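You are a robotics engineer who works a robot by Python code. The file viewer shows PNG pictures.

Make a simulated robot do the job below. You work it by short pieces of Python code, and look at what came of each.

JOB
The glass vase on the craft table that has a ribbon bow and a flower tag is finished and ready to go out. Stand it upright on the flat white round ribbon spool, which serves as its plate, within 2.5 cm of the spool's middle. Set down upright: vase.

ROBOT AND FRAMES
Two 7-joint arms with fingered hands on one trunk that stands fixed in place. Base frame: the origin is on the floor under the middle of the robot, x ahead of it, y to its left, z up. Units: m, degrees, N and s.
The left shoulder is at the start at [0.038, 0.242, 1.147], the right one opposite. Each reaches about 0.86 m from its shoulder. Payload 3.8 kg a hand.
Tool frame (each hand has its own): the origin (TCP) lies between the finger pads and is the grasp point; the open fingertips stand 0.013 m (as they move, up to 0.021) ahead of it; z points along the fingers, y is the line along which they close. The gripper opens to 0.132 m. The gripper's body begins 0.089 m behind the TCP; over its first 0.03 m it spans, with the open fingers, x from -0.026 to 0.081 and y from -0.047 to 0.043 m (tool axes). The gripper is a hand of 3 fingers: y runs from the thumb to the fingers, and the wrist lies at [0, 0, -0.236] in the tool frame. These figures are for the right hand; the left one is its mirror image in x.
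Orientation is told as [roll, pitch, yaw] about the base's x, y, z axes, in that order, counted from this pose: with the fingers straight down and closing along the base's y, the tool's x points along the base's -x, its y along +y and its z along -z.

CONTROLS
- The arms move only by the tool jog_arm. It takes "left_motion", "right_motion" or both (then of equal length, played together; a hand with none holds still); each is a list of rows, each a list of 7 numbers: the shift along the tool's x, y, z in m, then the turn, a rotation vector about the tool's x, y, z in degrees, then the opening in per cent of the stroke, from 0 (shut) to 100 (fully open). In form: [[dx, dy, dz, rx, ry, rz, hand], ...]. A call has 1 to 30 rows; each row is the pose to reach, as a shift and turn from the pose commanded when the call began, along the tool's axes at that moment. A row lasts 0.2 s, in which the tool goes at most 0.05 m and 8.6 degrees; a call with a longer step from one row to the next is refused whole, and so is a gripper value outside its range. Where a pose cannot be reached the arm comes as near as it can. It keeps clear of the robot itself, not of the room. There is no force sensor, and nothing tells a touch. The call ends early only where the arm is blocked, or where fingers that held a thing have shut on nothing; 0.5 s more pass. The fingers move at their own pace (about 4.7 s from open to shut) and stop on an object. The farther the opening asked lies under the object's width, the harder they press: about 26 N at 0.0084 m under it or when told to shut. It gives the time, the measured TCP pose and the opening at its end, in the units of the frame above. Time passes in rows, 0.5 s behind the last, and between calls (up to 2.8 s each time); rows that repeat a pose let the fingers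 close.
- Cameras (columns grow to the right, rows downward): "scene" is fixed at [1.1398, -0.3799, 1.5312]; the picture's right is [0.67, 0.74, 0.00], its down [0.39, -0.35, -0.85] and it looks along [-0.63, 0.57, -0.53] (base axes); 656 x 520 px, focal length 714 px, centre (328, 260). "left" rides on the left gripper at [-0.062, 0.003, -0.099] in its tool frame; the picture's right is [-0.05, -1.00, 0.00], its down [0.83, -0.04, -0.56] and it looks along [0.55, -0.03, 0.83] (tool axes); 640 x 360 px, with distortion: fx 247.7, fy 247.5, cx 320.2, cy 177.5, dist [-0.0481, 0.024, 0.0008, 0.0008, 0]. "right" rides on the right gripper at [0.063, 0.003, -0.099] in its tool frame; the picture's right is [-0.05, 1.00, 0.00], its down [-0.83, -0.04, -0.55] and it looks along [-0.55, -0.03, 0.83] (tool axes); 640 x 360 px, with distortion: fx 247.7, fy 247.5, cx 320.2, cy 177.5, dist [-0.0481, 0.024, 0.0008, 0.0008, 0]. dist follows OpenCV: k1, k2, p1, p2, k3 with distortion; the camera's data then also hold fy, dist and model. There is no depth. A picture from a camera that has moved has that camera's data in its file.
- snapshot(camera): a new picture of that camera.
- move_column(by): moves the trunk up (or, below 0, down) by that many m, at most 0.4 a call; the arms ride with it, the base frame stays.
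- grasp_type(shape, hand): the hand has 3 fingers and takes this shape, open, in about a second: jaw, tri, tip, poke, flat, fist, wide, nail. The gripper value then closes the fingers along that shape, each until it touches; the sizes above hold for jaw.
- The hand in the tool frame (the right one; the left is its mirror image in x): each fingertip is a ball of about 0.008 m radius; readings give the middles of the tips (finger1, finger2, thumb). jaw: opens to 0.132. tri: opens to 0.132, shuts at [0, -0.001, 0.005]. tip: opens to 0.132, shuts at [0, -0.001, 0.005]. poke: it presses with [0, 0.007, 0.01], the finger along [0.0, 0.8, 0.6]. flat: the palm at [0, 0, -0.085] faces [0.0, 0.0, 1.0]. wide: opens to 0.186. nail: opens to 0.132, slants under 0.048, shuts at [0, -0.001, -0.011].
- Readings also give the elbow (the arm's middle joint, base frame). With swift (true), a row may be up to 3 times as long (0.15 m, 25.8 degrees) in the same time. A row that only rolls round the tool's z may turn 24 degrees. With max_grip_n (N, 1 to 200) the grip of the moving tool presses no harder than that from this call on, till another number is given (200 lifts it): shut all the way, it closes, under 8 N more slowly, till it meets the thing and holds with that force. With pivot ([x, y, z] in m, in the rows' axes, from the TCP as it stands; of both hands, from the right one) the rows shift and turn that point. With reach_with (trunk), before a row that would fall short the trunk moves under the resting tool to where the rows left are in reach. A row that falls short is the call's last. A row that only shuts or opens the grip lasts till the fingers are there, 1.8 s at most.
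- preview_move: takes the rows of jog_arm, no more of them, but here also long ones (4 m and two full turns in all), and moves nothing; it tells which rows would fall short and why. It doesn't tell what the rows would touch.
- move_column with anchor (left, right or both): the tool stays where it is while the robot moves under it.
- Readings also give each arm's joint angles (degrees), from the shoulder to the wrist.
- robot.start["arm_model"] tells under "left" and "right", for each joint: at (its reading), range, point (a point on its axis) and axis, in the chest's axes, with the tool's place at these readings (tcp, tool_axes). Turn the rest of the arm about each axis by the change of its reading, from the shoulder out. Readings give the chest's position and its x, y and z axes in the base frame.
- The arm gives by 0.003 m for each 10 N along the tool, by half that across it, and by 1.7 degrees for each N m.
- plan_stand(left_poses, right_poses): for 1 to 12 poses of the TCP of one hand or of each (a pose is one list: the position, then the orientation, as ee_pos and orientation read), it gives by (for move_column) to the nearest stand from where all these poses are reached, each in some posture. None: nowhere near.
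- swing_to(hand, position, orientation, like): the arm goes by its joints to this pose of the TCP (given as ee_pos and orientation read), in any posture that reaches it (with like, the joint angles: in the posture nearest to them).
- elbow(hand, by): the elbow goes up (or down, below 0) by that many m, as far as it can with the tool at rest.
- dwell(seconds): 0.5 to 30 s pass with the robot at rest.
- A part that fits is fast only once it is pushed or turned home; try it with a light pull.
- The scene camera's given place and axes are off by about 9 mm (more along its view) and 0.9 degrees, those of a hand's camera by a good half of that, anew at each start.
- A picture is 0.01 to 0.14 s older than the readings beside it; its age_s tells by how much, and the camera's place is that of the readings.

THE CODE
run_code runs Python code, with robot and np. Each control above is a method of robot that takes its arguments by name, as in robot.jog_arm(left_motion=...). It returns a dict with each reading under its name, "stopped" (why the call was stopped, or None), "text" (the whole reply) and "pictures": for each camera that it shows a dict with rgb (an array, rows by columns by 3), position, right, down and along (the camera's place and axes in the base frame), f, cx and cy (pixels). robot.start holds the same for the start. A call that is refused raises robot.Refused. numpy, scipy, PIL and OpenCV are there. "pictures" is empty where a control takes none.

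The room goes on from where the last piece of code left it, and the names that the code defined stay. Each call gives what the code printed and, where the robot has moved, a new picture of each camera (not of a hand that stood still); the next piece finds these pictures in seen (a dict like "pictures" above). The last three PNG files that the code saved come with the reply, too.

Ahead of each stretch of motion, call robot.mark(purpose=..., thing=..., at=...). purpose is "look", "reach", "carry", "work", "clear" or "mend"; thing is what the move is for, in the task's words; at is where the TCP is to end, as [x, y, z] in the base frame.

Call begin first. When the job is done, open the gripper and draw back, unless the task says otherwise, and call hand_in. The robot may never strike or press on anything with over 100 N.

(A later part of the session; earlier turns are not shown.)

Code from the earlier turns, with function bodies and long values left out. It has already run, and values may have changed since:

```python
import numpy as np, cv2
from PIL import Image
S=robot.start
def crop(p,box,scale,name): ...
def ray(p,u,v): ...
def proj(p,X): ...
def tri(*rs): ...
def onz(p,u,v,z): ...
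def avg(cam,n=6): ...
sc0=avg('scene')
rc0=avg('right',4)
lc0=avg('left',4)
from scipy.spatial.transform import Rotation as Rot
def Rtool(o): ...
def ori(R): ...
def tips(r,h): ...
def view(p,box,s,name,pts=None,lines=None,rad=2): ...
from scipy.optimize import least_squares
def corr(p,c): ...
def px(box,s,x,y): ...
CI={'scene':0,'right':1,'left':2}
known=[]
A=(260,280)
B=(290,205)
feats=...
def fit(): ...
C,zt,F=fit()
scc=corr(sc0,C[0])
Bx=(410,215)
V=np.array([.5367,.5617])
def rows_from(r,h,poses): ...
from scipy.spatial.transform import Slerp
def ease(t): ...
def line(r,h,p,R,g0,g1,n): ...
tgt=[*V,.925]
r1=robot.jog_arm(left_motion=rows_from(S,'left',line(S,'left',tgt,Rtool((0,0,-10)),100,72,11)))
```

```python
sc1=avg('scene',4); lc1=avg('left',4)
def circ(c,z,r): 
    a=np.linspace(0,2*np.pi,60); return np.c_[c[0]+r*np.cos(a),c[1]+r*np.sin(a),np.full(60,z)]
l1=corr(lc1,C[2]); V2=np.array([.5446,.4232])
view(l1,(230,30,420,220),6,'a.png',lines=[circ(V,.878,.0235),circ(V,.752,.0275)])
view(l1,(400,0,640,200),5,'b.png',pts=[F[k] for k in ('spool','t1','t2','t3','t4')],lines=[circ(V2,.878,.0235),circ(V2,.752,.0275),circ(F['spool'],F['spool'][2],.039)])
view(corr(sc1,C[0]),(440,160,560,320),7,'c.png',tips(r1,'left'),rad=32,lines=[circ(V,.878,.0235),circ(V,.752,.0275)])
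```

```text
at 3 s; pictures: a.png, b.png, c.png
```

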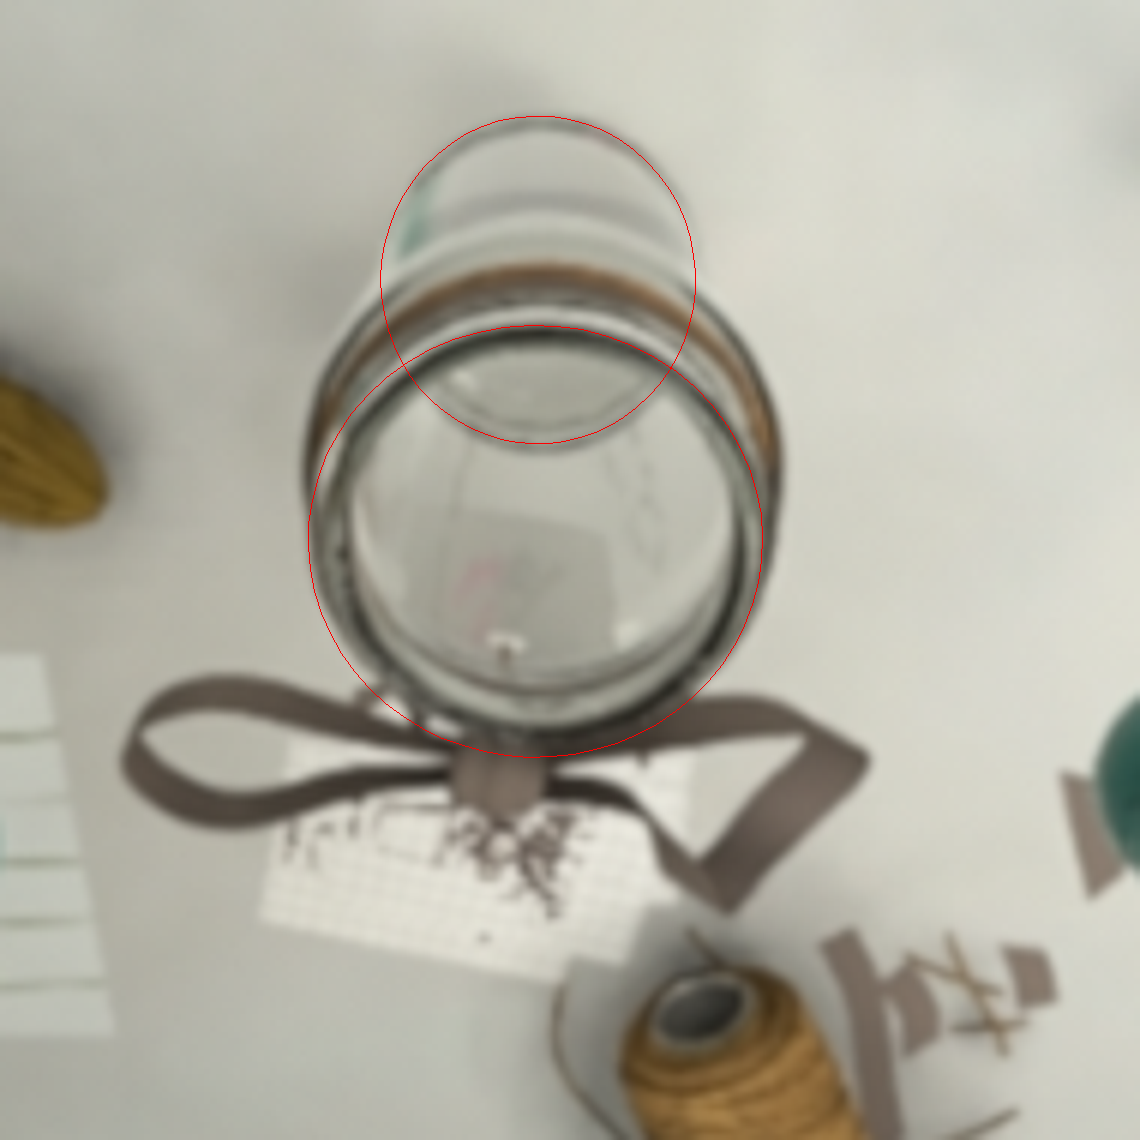

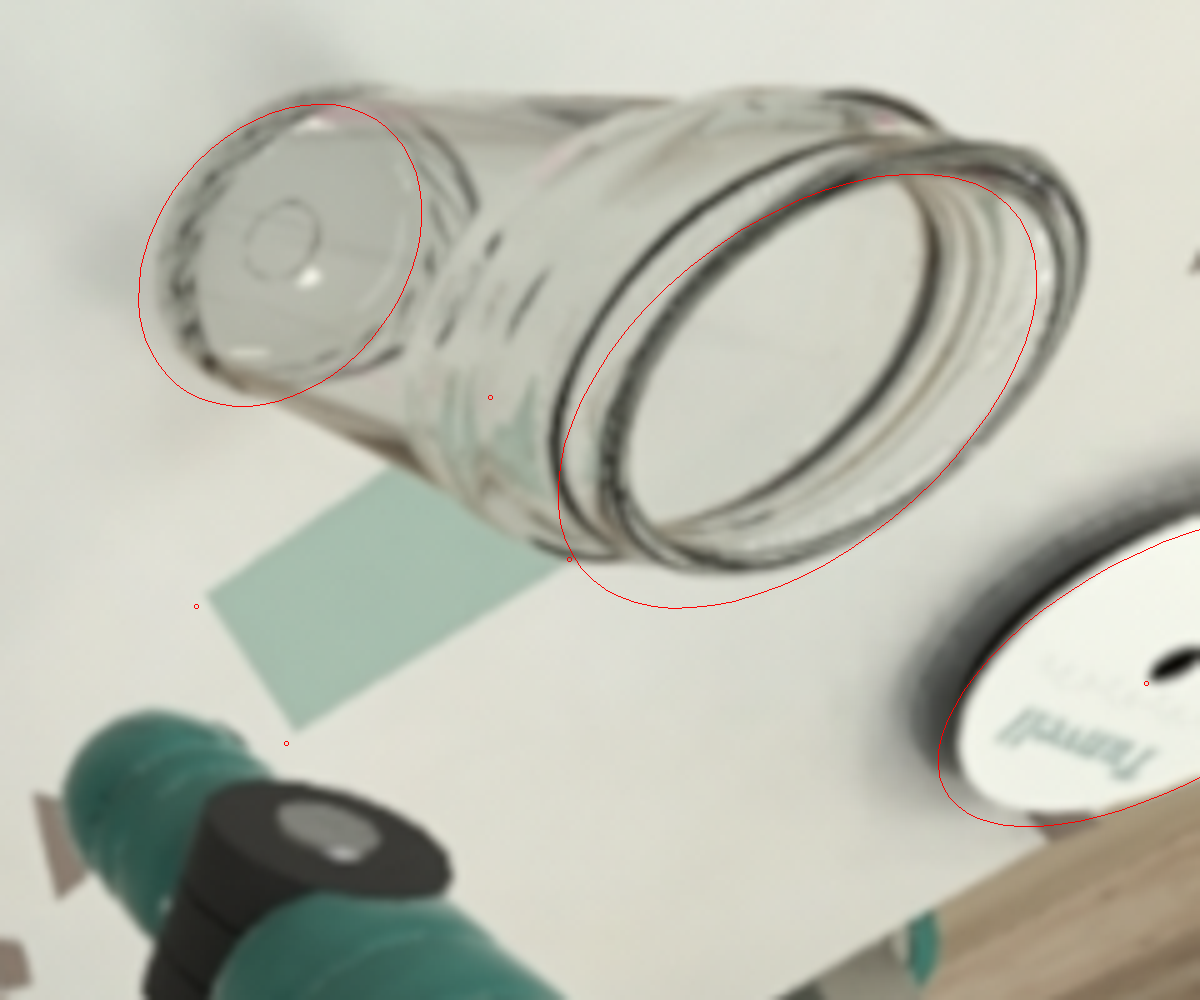

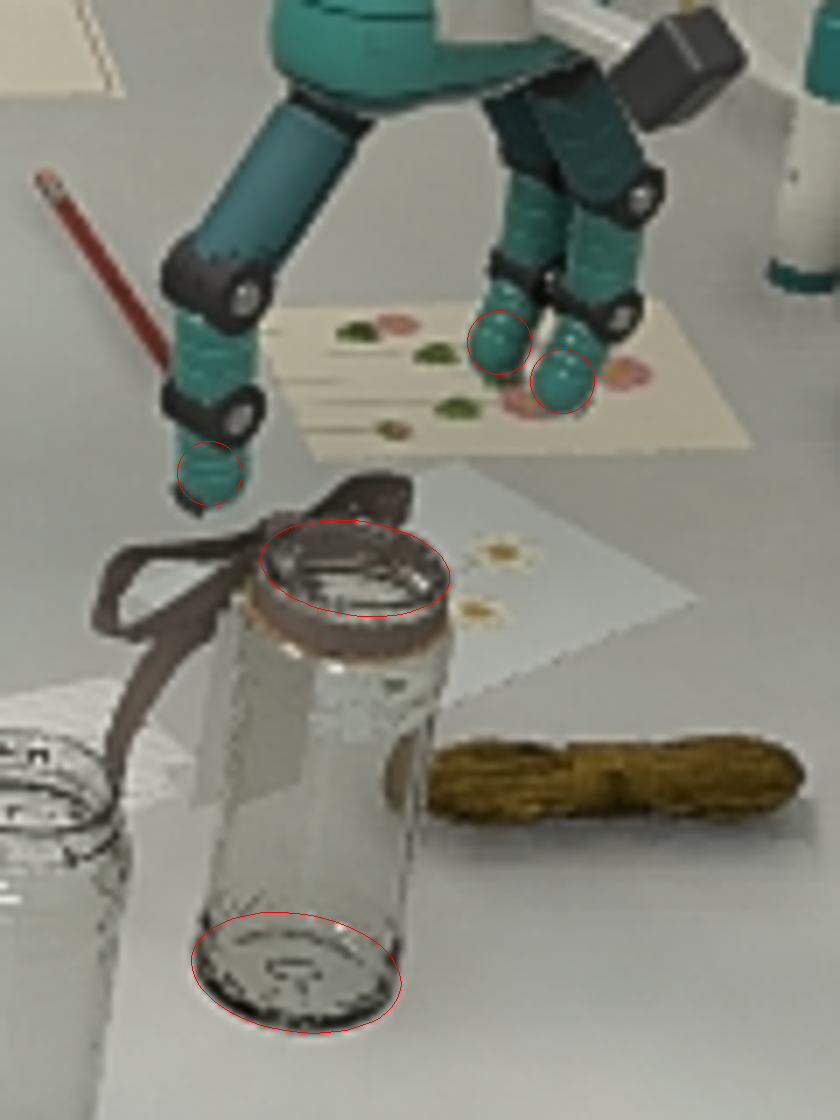

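```python
D=(400,0)
feats['spool'][1].append(('left',lc1,px(D,5,1177,664)))
feats['t1'][1].append(('left',lc1,px(D,5,296,733)))
feats['t2'][1].append(('left',lc1,px(D,5,205,595)))
feats['str'][1].append(('left',lc1,(380.5,295)))
feats['tw'][1].append(('left',lc1,px((230,30),6,1018,1111)))
feats['r2'][1].append(('left',lc1,px((230,30),6,838,936)))
feats['rim']=(None,[('scene',sc0,px(Bx,9,722,234)),('left',lc1,px((230,30),6,542,537))])
feats['base2']=(None,[('scene',sc0,px(Bx,9,243,1055)),('left',lc1,px(D,5,282,241)),('right',rc0,px(D,5,930,625))])
for X,uv in zip(tips(r1,'left'),[(562,382),(499,344),(211,476)]): known.append(('scene',sc1,X,px((440,160),7,*uv),.7))
C,zt,F=fit()
l1=corr(lc1,C[2]); scc=corr(sc1,C[0])
V=F['rim'][:2].copy()
view(l1,(230,30,420,220),5,'a.png',lines=[circ(V,F['rim'][2],.023),circ(V,zt+.002,.0265)])
view(scc,(270,320,340,380),14,'b.png',lines=[circ(F['spool'],F['spool'][2],.039),circ(F['spool'],zt,.039)])
view(l1,(560,80,640,180),10,'c.png',lines=[circ(F['spool'],F['spool'][2],.039),circ(F['spool'],zt,.039)])
```

```text
cost 16.908670067168615 119 max 1.6773150241783104 3 table 0.74968186156802 0.0010199184783129922
[[ 2.03 -0.08 -5.03 -0.92  0.11 -0.07]
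 [-0.08  2.7   1.63 -0.43 -0.23 -0.2 ]
 [ 1.7   4.67  4.54 -0.33 -0.49  0.32]]
spool [0.4315 0.2108 0.7624]
t1 [0.4327 0.4004 0.7498]
t2 [0.4722 0.4281 0.7497]
t3 [0.4737 0.3434 0.7499]
t4 [0.5131 0.3717 0.75  ]
rib [0.5185 0.2442 0.7494]
str [0.1118 0.494  0.7506]
tw [0.3263 0.4694 0.7506]
r2 [0.3866 0.5126 0.7505]
r3 [0.3601 0.4654 0.7505]
rim [0.538  0.5606 0.8786]
base2 [0.5464 0.4227 0.7509]
at 3 s; pictures: a.png, b.png, c.png
```

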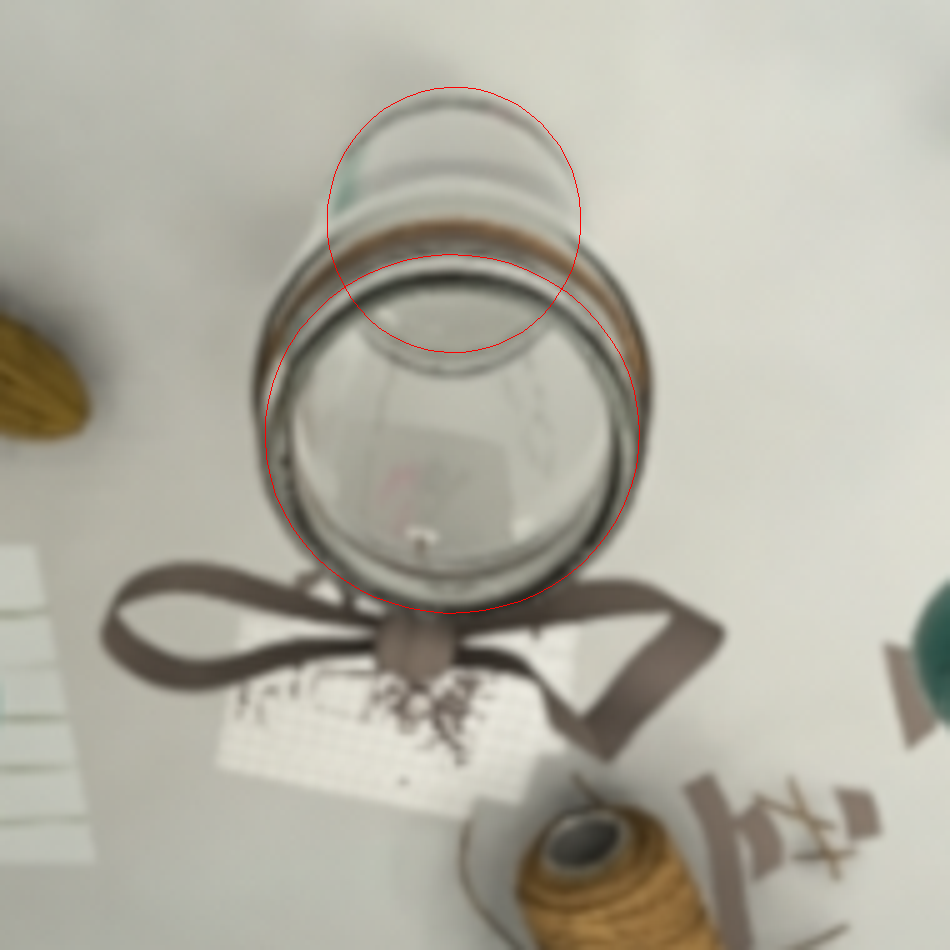

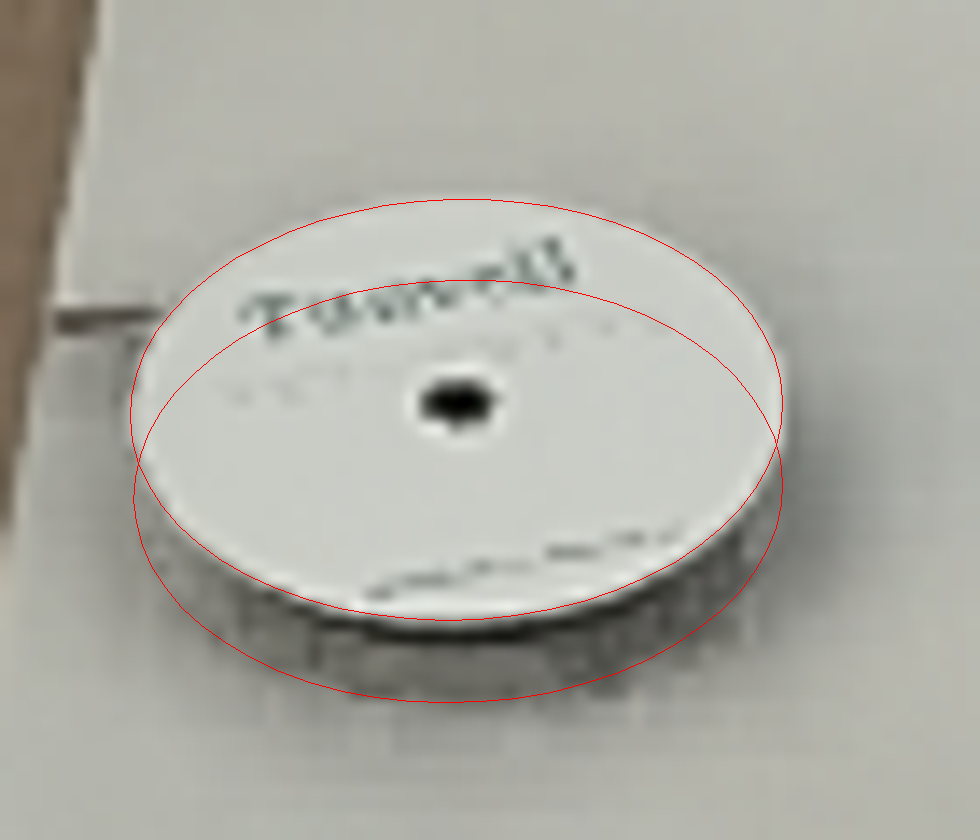

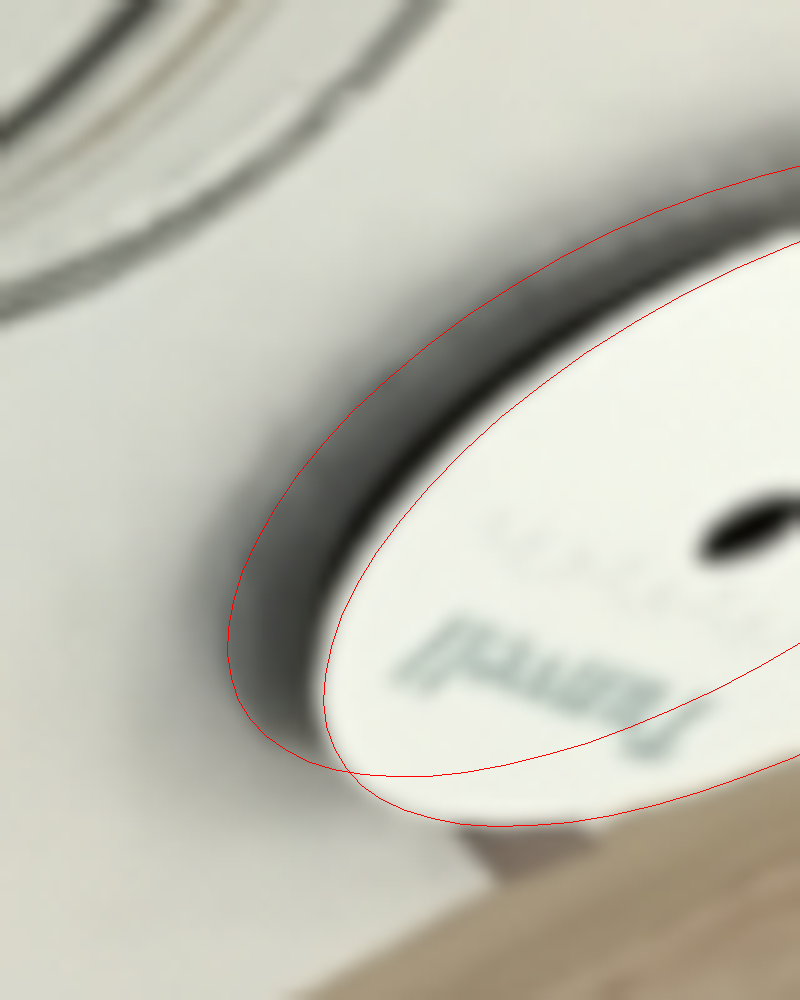

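```python
V=np.array([.5370,.5610]); zg=.840; Rg=Rtool((0,0,-12))
robot.mark(purpose='reach',thing='glass vase with ribbon bow and flower tag',at=[float(V[0]),float(V[1]),zg])
# pose last commanded
cmd={'left_ee_pos':tgt,'left_orientation':(0,0,-10)}
poses=line(cmd,'left',[*V,zg],Rg,72,60,6)+[([*V,zg],Rg,0),([*V,zg],Rg,0)]
r2=robot.jog_arm(left_motion=rows_from(cmd,'left',poses),max_grip_n=15)
print(r2['text'])
view(corr(r2['pictures']['scene'],C[0]),(430,180,560,320),7,'c.png',tips(r2,'left'),rad=32,lines=[circ(V,.8786,.023),circ(V,.752,.0265)])
```

```text
time: 6.2
left_ee_pos: [0.537, 0.5609, 0.8411]
left_orientation: [-0.1, 0.3, -11.7]
left_opening: 0.0476
left_shape: jaw
left_fingertips: [[-0.0118, 0.0319, 0.0049], [0.012, 0.0308, 0.0048], [-0.0002, -0.0331, 0.0042]]
left_joint angles: [62.1, 66.4, -34.1, 48.8, -106.6, 89.8, -110.6]
left_elbow: [0.2457, 0.4878, 1.0871]
right_ee_pos: [0.439, 0.0088, 1.0176]
right_orientation: [0.0, -0.1, 0.0]
right_opening: 0.1318
right_shape: jaw
right_fingertips: [[0.0124, 0.0737, 0.0048], [-0.0126, 0.0746, 0.0046], [0.0005, -0.0755, 0.0047]]
right_joint angles: [101.3, 32.7, -56.9, 94.7, 91.1, -105.8, -6.7]
right_elbow: [0.3764, -0.2732, 1.1746]
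left joints allow a turn about the tool's z of: [60.0, -290.0]
trunk travel left (down, up): [-0.448, 0.033]
chest position: [0.0105, -0.0011, 1.1542]
chest axes: [[0.9636, 0.0, -0.2674], [0.0, 1.0, 0.0], [0.2674, 0.0, 0.9636]]
Traceback (most recent call last):
  File "code10", line 9, in <module>
    view(corr(r2['pictures']['scene'],C[0]),(430,180,560,320),7,'c.png',tips(r2,'left'),rad=32,lines=[circ(V,.8786,.023),circ(V,.752,.0265)])
              ~~~~~~~~~~~~~~^^^^^^^^^
KeyError: 'scene'
at 6 s; pictures: scene, left
```

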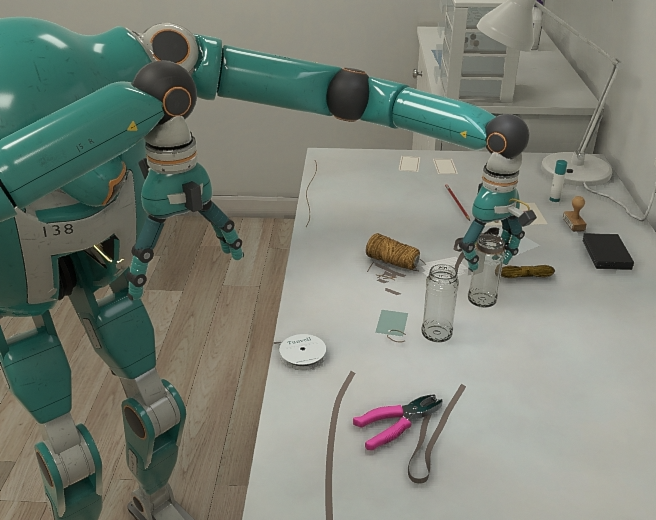

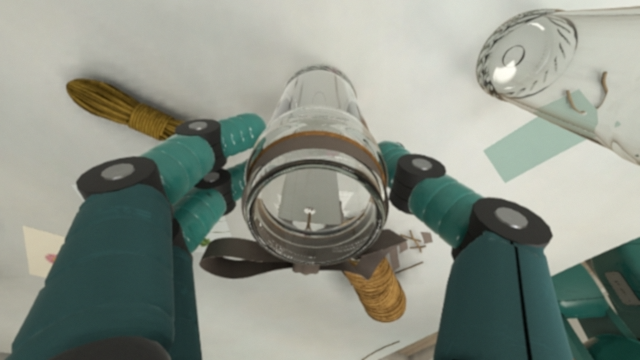

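```python
lc2=avg('left',3); sc2=avg('scene',3)
from scipy.interpolate import BSpline
def smooth(cps,n,k=3):
    cps=np.array(cps,float); m=len(cps); k=min(k,m-1)
    t=np.r_[[0]*k,np.linspace(0,1,m-k+1),[1]*k]
    Pp=BSpline(t,cps,k)(np.linspace(0,1,600)); s=np.r_[0,np.cumsum(np.linalg.norm(np.diff(Pp,axis=0),axis=1))]
    q=ease(np.arange(1,n+1)/n)*s[-1]
    return np.stack([np.interp(q,s,Pp[:,i]) for i in range(3)],1)
T=F['spool'][:2].copy(); hs=F['spool'][2]-zt
zh=zg+hs+.018
path=smooth([[*V,zg],[*V,zg+.045],[.515,.545,zg+.08],[.43,.47,zg+.085],[.43,.30,zg+.08],[*T,zg+.075],[*T,zh]],20)
print(path.round(3), np.linalg.norm(np.diff(path,axis=0),axis=1).max(), np.linalg.norm(path[:,:2]-F['base2'][:2],axis=1).min())
cmd={'left_ee_pos':[*V,zg],'left_orientation':(0,0,-12)}
rows=rows_from(cmd,'left',[(p,Rg,0) for p in path])
pv=robot.preview_move(left_motion=rows)['text']; print(pv)
if pv.startswith('every row') and np.linalg.norm(path[:,:2]-F['base2'][:2],axis=1).min()>.095:
    robot.mark(purpose='carry',thing='glass vase onto the white ribbon spool',at=[float(T[0]),float(T[1]),float(zg+hs)])
    r3=robot.jog_arm(left_motion=rows); print(r3['text'])
```

```text
[[0.537 0.561 0.843]
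 [0.537 0.561 0.851]
 [0.536 0.56  0.865]
 [0.531 0.557 0.884]
 [0.52  0.548 0.902]
 [0.501 0.532 0.914]
 [0.479 0.511 0.92 ]
 [0.459 0.485 0.923]
 [0.444 0.453 0.923]
 [0.435 0.417 0.923]
 [0.432 0.381 0.922]
 [0.43  0.346 0.921]
 [0.43  0.312 0.92 ]
 [0.431 0.281 0.918]
 [0.431 0.254 0.915]
 [0.431 0.231 0.907]
 [0.431 0.217 0.895]
 [0.431 0.212 0.882]
 [0.431 0.211 0.874]
 [0.431 0.211 0.871]] 0.03633067635101443 0.10704587199732
every row is in reach
left fingertips at the last pose, as now bent (base frame): [[0.449, 0.24, 0.866], [0.425, 0.244, 0.866], [0.424, 0.179, 0.867]]
time: 10.4
left_ee_pos: [0.4315, 0.212, 0.8713]
left_orientation: [-0.3, 0.0, -12.2]
left_opening: 0.0448
left_shape: jaw
left_fingertips: [[-0.0119, 0.0319, 0.0057], [0.0114, 0.0254, 0.0055], [-0.0004, -0.0318, 0.0042]]
left_joint angles: [66.7, 61.6, -48.2, 114.7, -101.9, 96.7, -39.1]
left_elbow: [0.2718, 0.4636, 1.0745]
right_ee_pos: [0.4391, 0.0088, 1.0176]
right_orientation: [0.0, -0.1, 0.0]
right_opening: 0.1318
right_shape: jaw
right_fingertips: [[0.0124, 0.0737, 0.0048], [-0.0126, 0.0746, 0.0046], [0.0005, -0.0755, 0.0047]]
right_joint angles: [101.4, 32.8, -56.9, 94.7, 91.1, -105.8, -6.7]
right_elbow: [0.3764, -0.2732, 1.1746]
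left joints allow a turn about the tool's z of: [130.0, -210.0]
trunk travel left (down, up): [-0.448, 0.033]
chest position: [0.0109, -0.0011, 1.1538]
chest axes: [[0.9632, 0.0, -0.2689], [0.0, 1.0, 0.0], [0.2689, 0.0, 0.9632]]
at 10 s; pictures: scene, left
```

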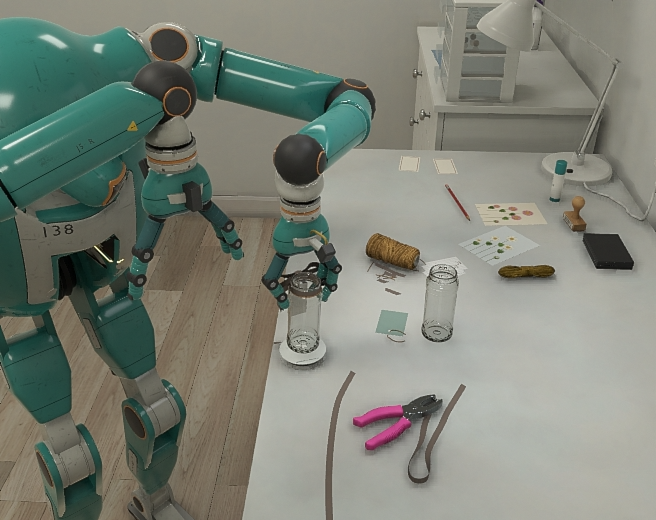

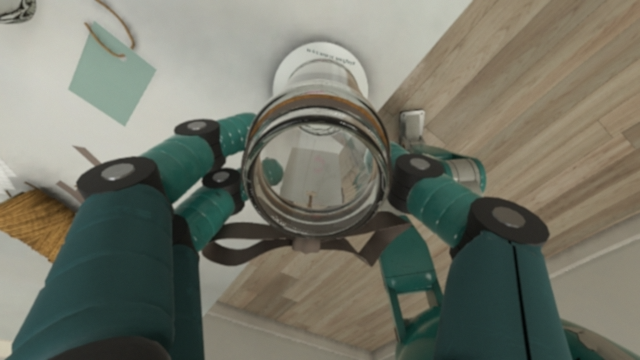

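```python
lc3=seen['left']; sc3=seen['scene']
p3=np.array(r3['left_ee_pos']); dz=p3[2]-r2['left_ee_pos'][2]
view(corr(lc2,C[2]),(210,30,430,290),4,'a.png',lines=[circ(V,.8786,.023),circ(V,.752,.0265)])
view(corr(lc3,C[2]),(210,30,430,290),4,'b.png',lines=[circ(p3,.8786+dz,.023),circ(p3,.752+dz,.0265),circ(T,zt+hs,.0395)])
view(corr(sc3,C[0]),(250,250,360,380),8,'c.png',lines=[circ(p3,.8786+dz,.023),circ(p3,.752+dz,.0265),circ(T,zt+hs,.0395)])
```

```text
at 10 s; pictures: a.png, b.png, c.png
```

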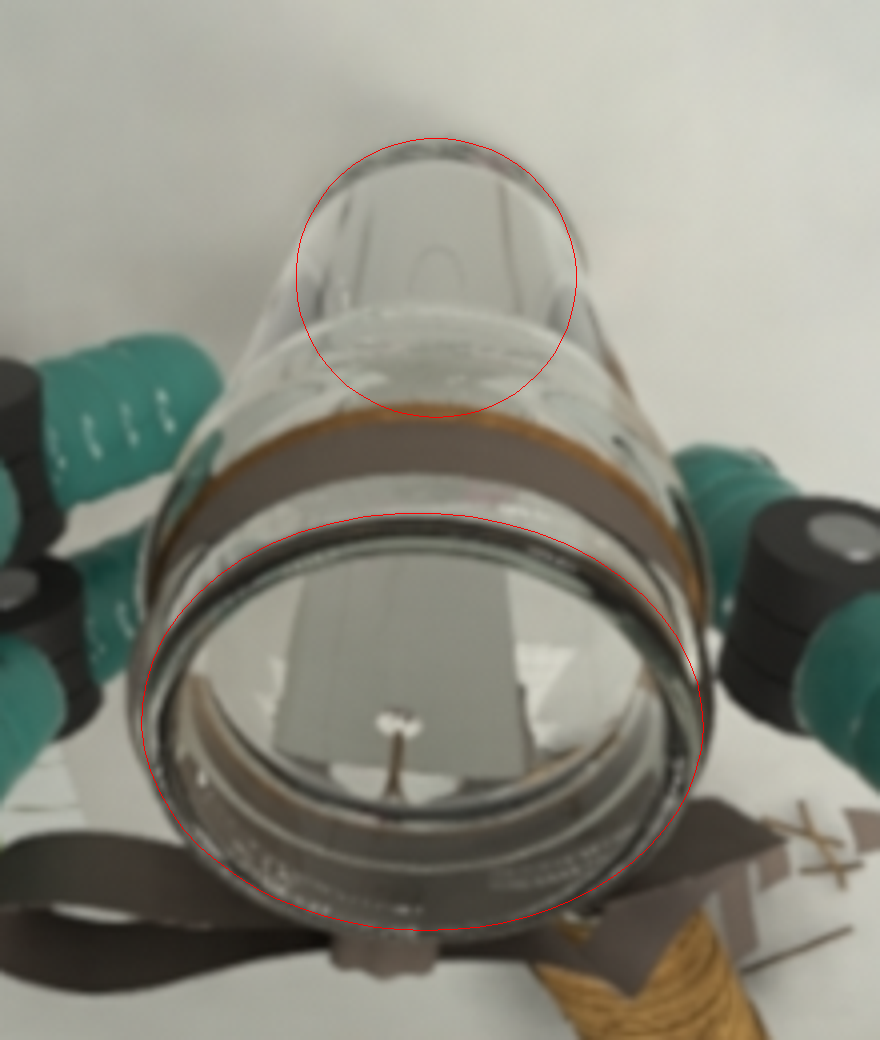

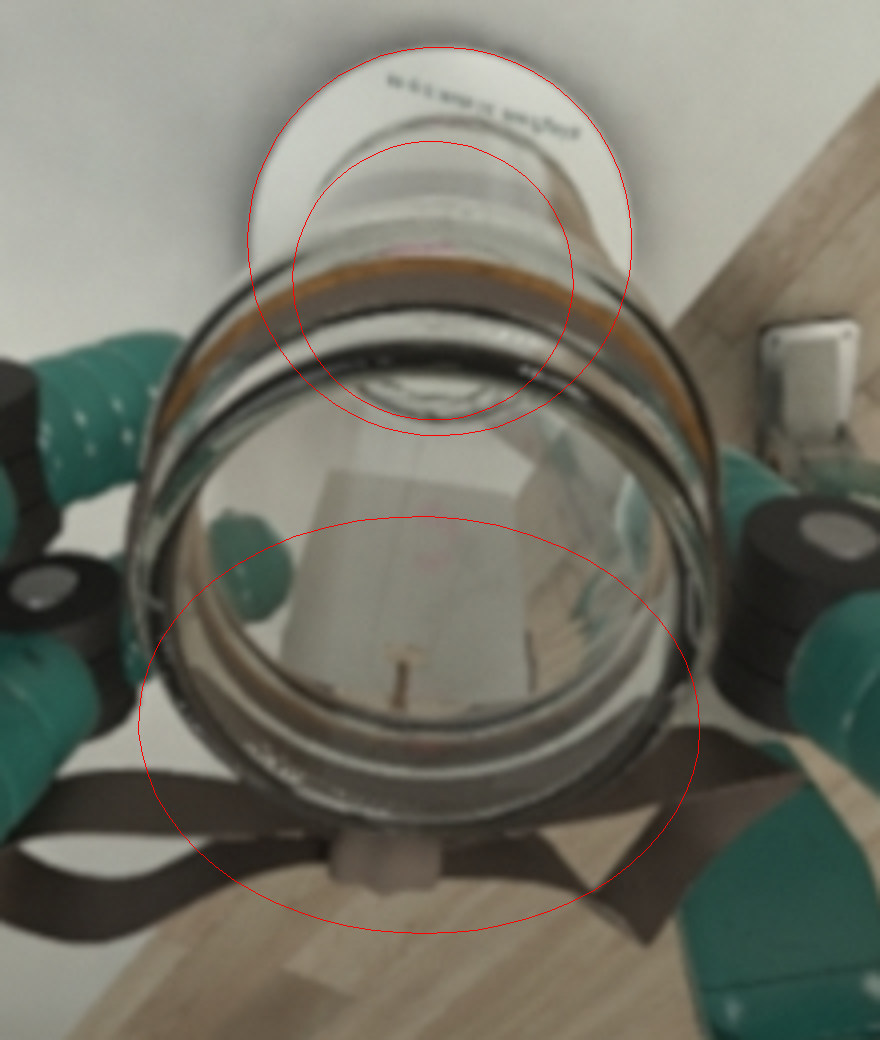

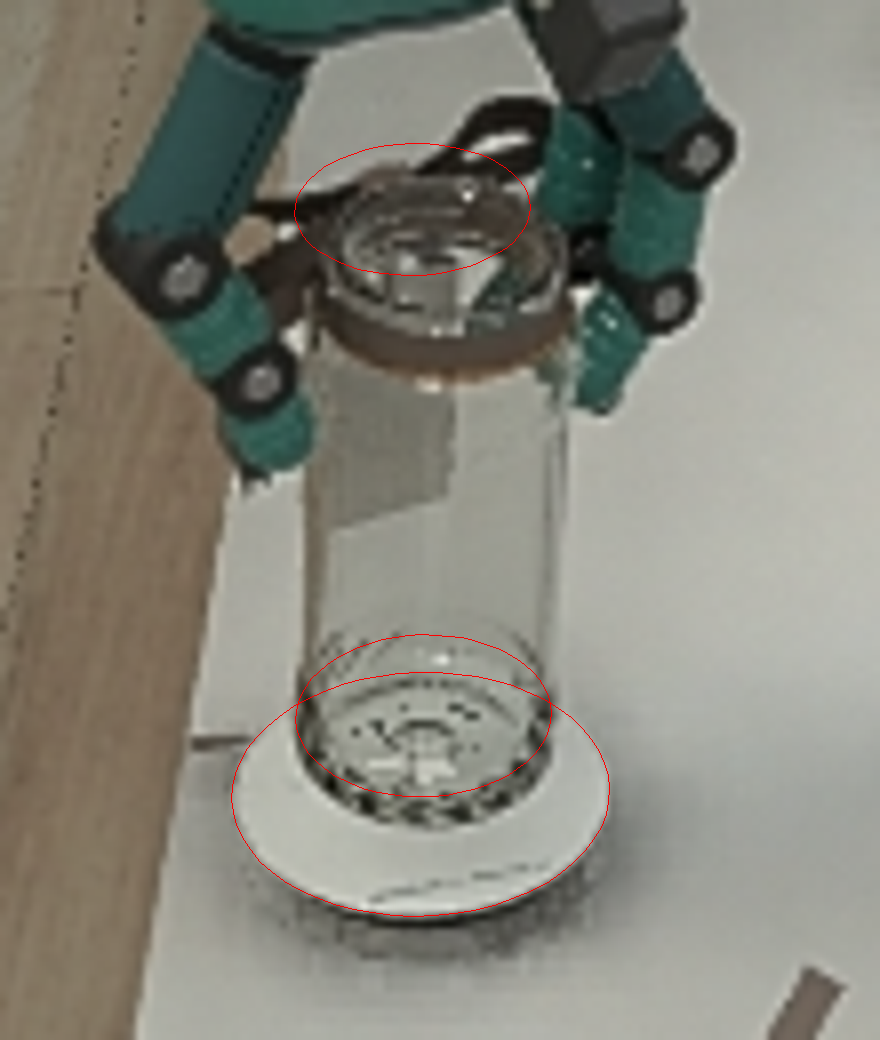

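```python
def ring(b,ax,h,r):
    ax=ax/np.linalg.norm(ax); e1=np.cross([0,1,0],ax); e1/=np.linalg.norm(e1); e2=np.cross(ax,e1)
    a=np.linspace(0,2*np.pi,240); return b+ax*h+r*(np.outer(np.cos(a),e1)+np.outer(np.sin(a),e2))
def ext(p,L,box,s):
    q=(proj(p,L)+.5-np.array(box[:2]))*s; return q[:,0].min(),q[:,0].max(),q[:,1].min(),q[:,1].max()
l3=corr(lc3,C[2]); s3=corr(sc3,C[0]); H=.8786-zt
def res(x):
    b=x[:3]; ax=np.array([x[3],x[4],1])
    e=ext(l3,ring(b,ax,H,.023),(210,30),4); f=ext(l3,ring(b,ax,.0023,.0265),(210,30),4)
    g=ext(s3,ring(b,ax,H,.023),(250,250),8); h=ext(s3,ring(b,ax,.0023,.0265),(250,250),8)
    return np.array([e[0]-138,e[1]-712,e[2]-338,e[3]-830,(f[0]+f[1])/2-447,f[2]-113,(g[0]+g[1])/2-447,(g[2]+g[3])/2-243,(h[0]+h[1])/2-426,h[3]-826])
o=least_squares(res,np.r_[p3[:2],.78,0,0],x_scale=.01,diff_step=None); print(o.x.round(4),o.fun.round(1))
b3=o.x[:3]; ax3=np.r_[o.x[3:],1]; ax3/=np.linalg.norm(ax3); print('tilt',np.degrees(np.arccos(ax3[2])),'base-tcp',b3-p3,'before',zt-r2['left_ee_pos'][2])
view(l3,(210,30,430,290),4,'b.png',lines=[ring(b3,ax3,H,.023),ring(b3,ax3,.0023,.0265)])
view(s3,(250,250,360,380),8,'c.png',lines=[ring(b3,ax3,H,.023),ring(b3,ax3,.0023,.0265)])
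view(corr(sc2,C[0]),(435,205,545,325),8,'a.png',lines=[circ(V,.8786,.023),circ(V,.752,.0265)])
```

```text
[0.4349 0.2091 0.7762 0.0576 0.0064] [-5.7  1.8  0.1  3.9 -1.6 -0.2 -6.3 10.5 -1.6  3.4]
tilt 3.314610879444799 base-tcp [ 0.00342387 -0.00294522 -0.09509752] before -0.09141813843197999
at 10 s; pictures: b.png, c.png, a.png
```

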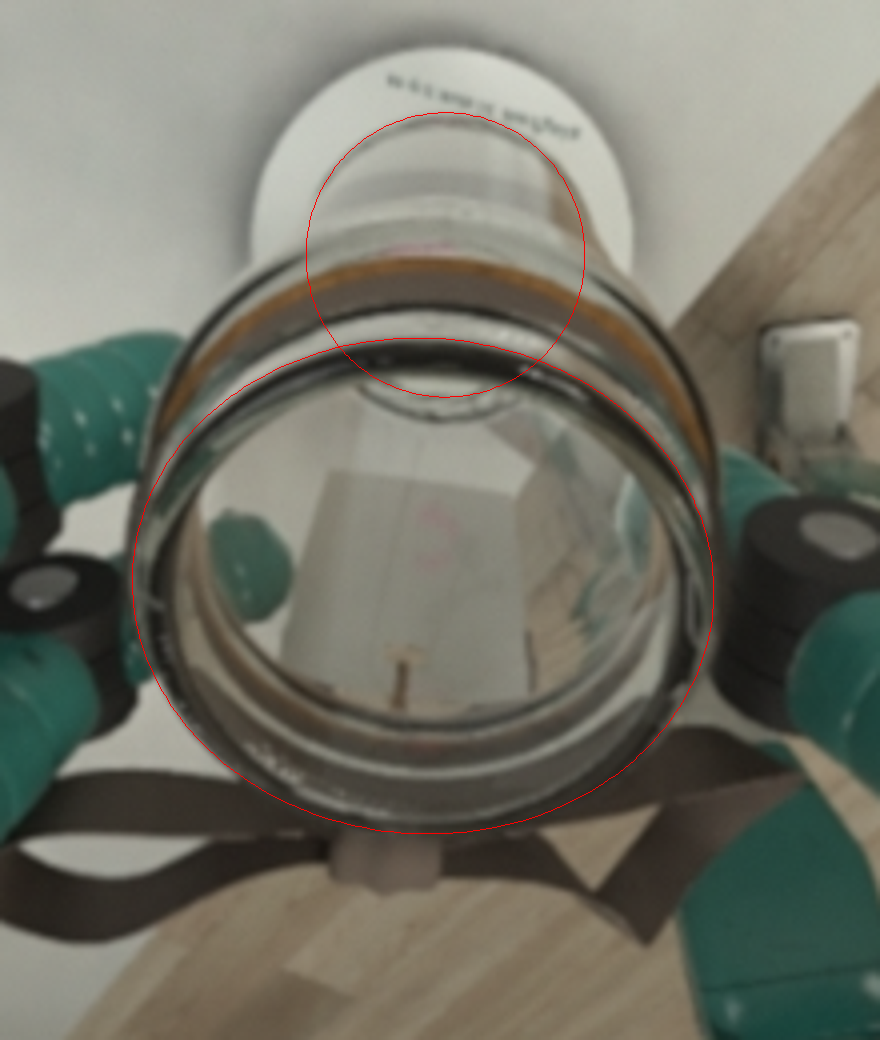

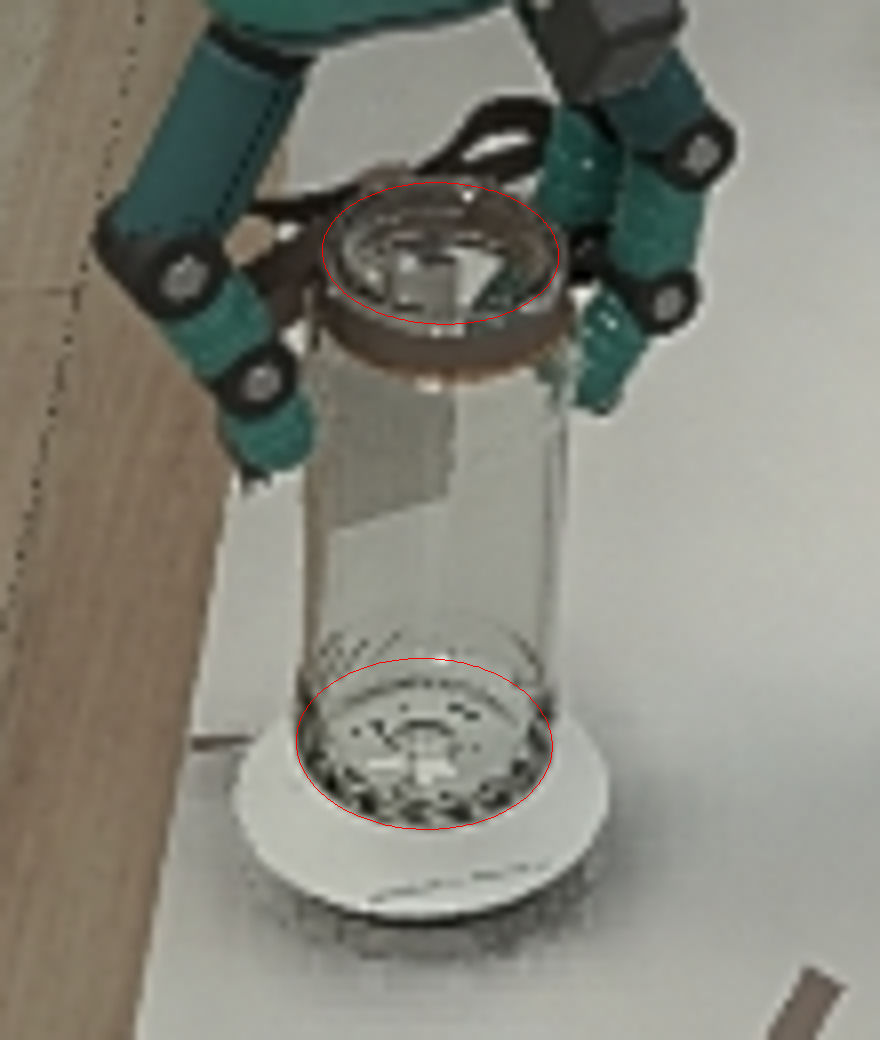

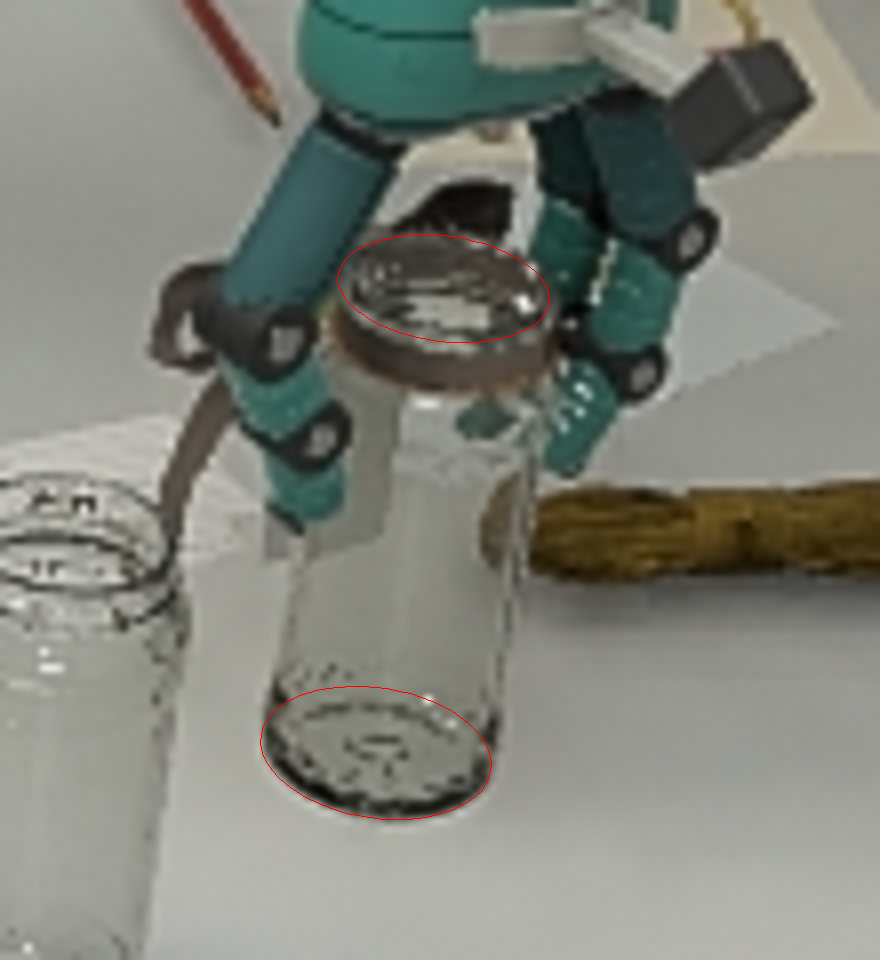

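```python
rv=np.cross(ax3,[0,0,1]); Rc=Rot.from_rotvec(rv).as_matrix()
p4=np.r_[T,zt+hs-.0012]+Rc@(p3-b3); R4=Rc@Rtool(r3['left_orientation'])
print(p4,ori(R4))
robot.mark(purpose='carry',thing='glass vase onto the white ribbon spool',at=[float(a) for a in p4])
r4=robot.jog_arm(left_motion=rows_from(r3,'left',line(r3,'left',p4,R4,0,0,5)))
print(r4['text'])
lc4=robot.snapshot(camera='left')['pictures']['left']; sc4=robot.snapshot(camera='scene')['pictures']['scene']
bT=np.r_[T,zt+hs]; up=np.array([0,0,1.]); LL=[ring(bT,up,H,.023),ring(bT,up,.0023,.0265),circ(T,zt+hs,.0395)]
view(corr(lc4,C[2]),(210,30,430,290),4,'b.png',lines=LL)
view(corr(sc4,C[0]),(250,250,360,380),8,'c.png',lines=LL)
```

```text
[0.42261349 0.21312017 0.85591726] [  0.75458544  -3.14059834 -12.22891096]
time: 11.9
left_ee_pos: [0.4218, 0.2127, 0.8571]
left_orientation: [0.9, -3.2, -12.4]
left_opening: 0.0448
left_shape: jaw
left_fingertips: [[-0.0119, 0.0319, 0.0057], [0.0114, 0.0254, 0.0055], [-0.0004, -0.0318, 0.0042]]
left_joint angles: [63.9, 62.9, -49.0, 119.5, -106.7, 94.2, -36.4]
left_elbow: [0.2613, 0.473, 1.0745]
right_ee_pos: [0.439, 0.0087, 1.0176]
right_orientation: [0.0, -0.1, 0.0]
right_opening: 0.1318
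right_shape: jaw
right_fingertips: [[0.0124, 0.0737, 0.0048], [-0.0126, 0.0746, 0.0046], [0.0005, -0.0755, 0.0047]]
right_joint angles: [101.4, 32.8, -56.9, 94.7, 91.1, -105.8, -6.7]
right_elbow: [0.3764, -0.2732, 1.1746]
left joints allow a turn about the tool's z of: [140.0, -210.0]
trunk travel left (down, up): [-0.448, 0.033]
chest position: [0.0107, -0.0011, 1.1539]
chest axes: [[0.9632, 0.0, -0.2687], [0.0, 1.0, 0.0], [0.2687, 0.0, 0.9632]]
at 12 s; pictures: scene, left, b.png, c.png
```

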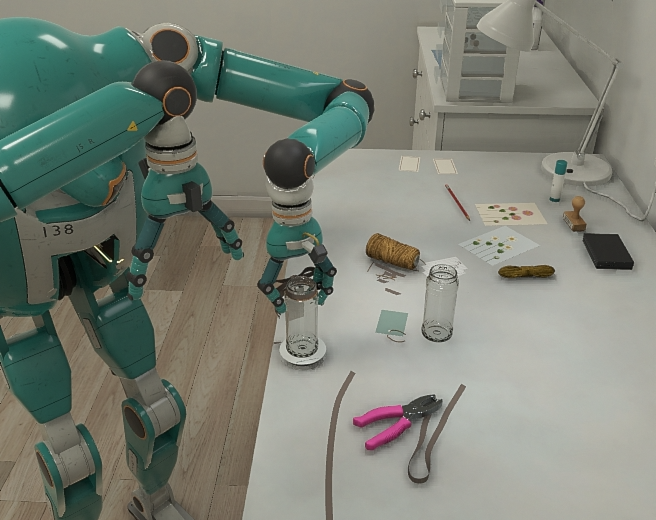

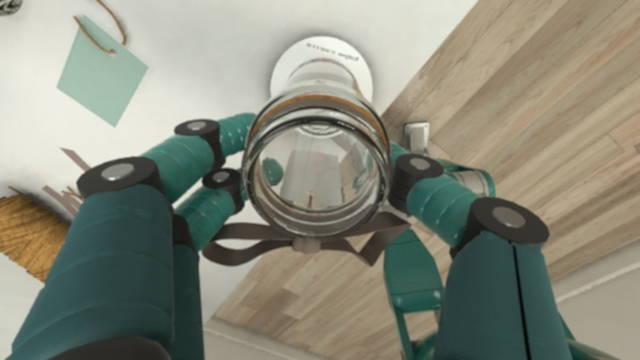

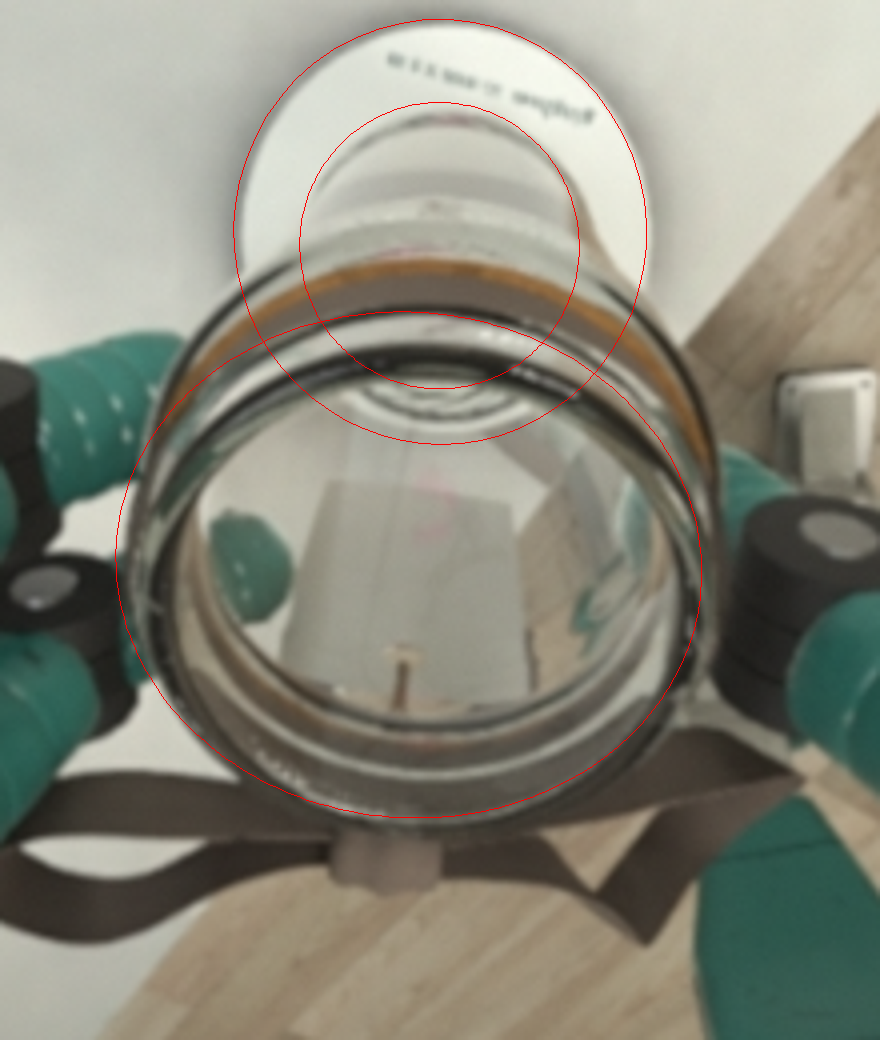

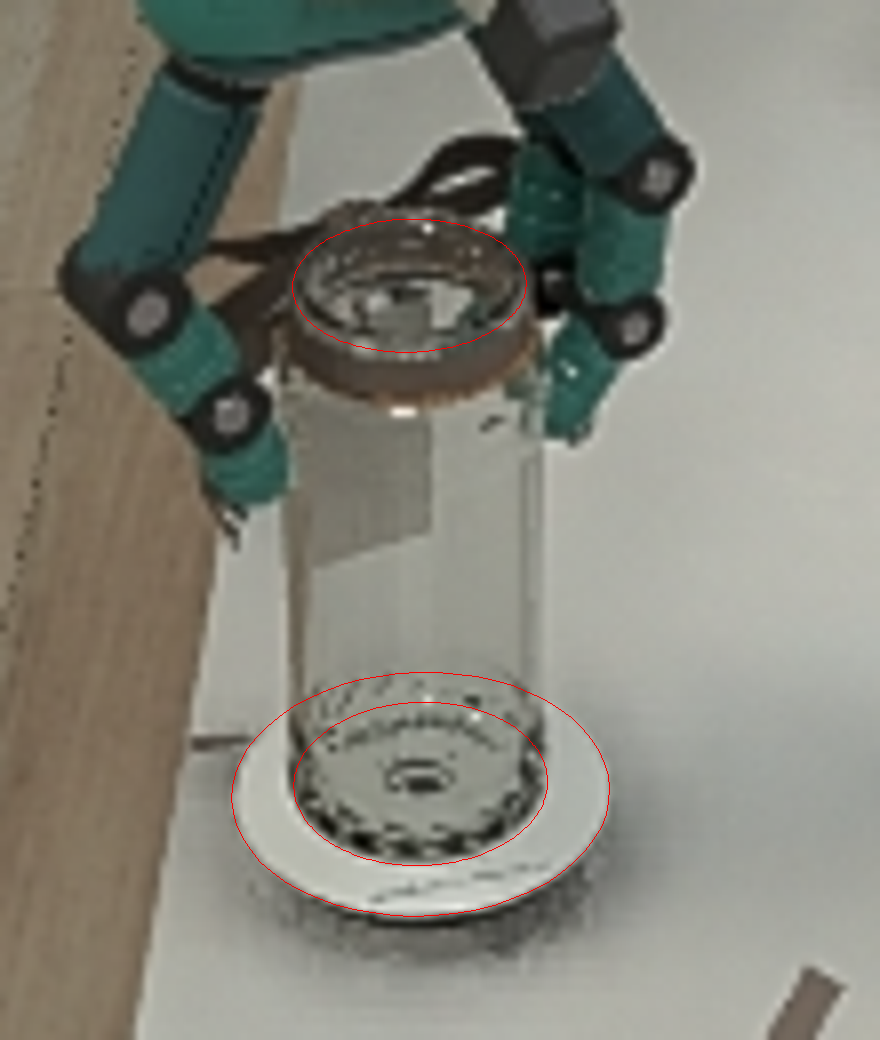

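```python
p=np.array(r4['left_ee_pos']); R=Rtool(r4['left_orientation']); pd=p-[0,0,.0015]
pe=np.array([.415,.27,1.0])
robot.mark(purpose='clear',thing='glass vase standing on the ribbon spool',at=[float(a) for a in pe])
poses=[(pd,R,0),(pd,R,45),(pd,R,68)]
pp=smooth([pd,pd+[.007,-.001,.02],pd+[.008,-.001,.07],pd+[.008,0,.11],pe],9)
poses+=[(q,R,g) for q,g in zip(pp,np.linspace(71,100,9))]
r5=robot.jog_arm(left_motion=rows_from(r4,'left',poses)); print(r5['text'])
sc5=avg('scene',4); rc5=avg('right',2); lc5=avg('left',2)
view(corr(sc5,C[0]),(250,250,360,380),8,'a.png',lines=LL)
view(corr(rc5,C[1]),(400,0,640,200),4,'b.png',lines=LL)
Image.fromarray(np.clip(np.abs(sc5['rgb'].astype(int)-sc0['rgb'])*4,0,255).astype(np.uint8)).save('c.png')
```

```text
time: 16.0
left_ee_pos: [0.4141, 0.269, 0.9988]
left_orientation: [0.9, -3.2, -12.4]
left_opening: 0.1322
left_shape: jaw
left_fingertips: [[-0.0114, 0.074, 0.0046], [0.0117, 0.0735, 0.0053], [0.0005, -0.0752, 0.0038]]
left_joint angles: [74.8, 78.2, -39.9, 120.7, -85.0, 101.1, -42.2]
left_elbow: [0.2337, 0.5067, 1.1656]
right_ee_pos: [0.439, 0.0088, 1.0175]
right_orientation: [0.0, -0.1, 0.0]
right_opening: 0.1318
right_shape: jaw
right_fingertips: [[0.0124, 0.0737, 0.0048], [-0.0126, 0.0746, 0.0046], [0.0005, -0.0755, 0.0047]]
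right_joint angles: [101.4, 32.8, -56.9, 94.7, 91.1, -105.8, -6.7]
right_elbow: [0.3764, -0.2732, 1.1746]
left joints allow a turn about the tool's z of: [130.0, -210.0]
trunk travel left (down, up): [-0.448, 0.033]
chest position: [0.0108, -0.0011, 1.1538]
chest axes: [[0.9632, 0.0, -0.2688], [0.0, 1.0, 0.0], [0.2688, 0.0, 0.9632]]
at 16 s; pictures: scene, left, a.png, b.png, c.png
```

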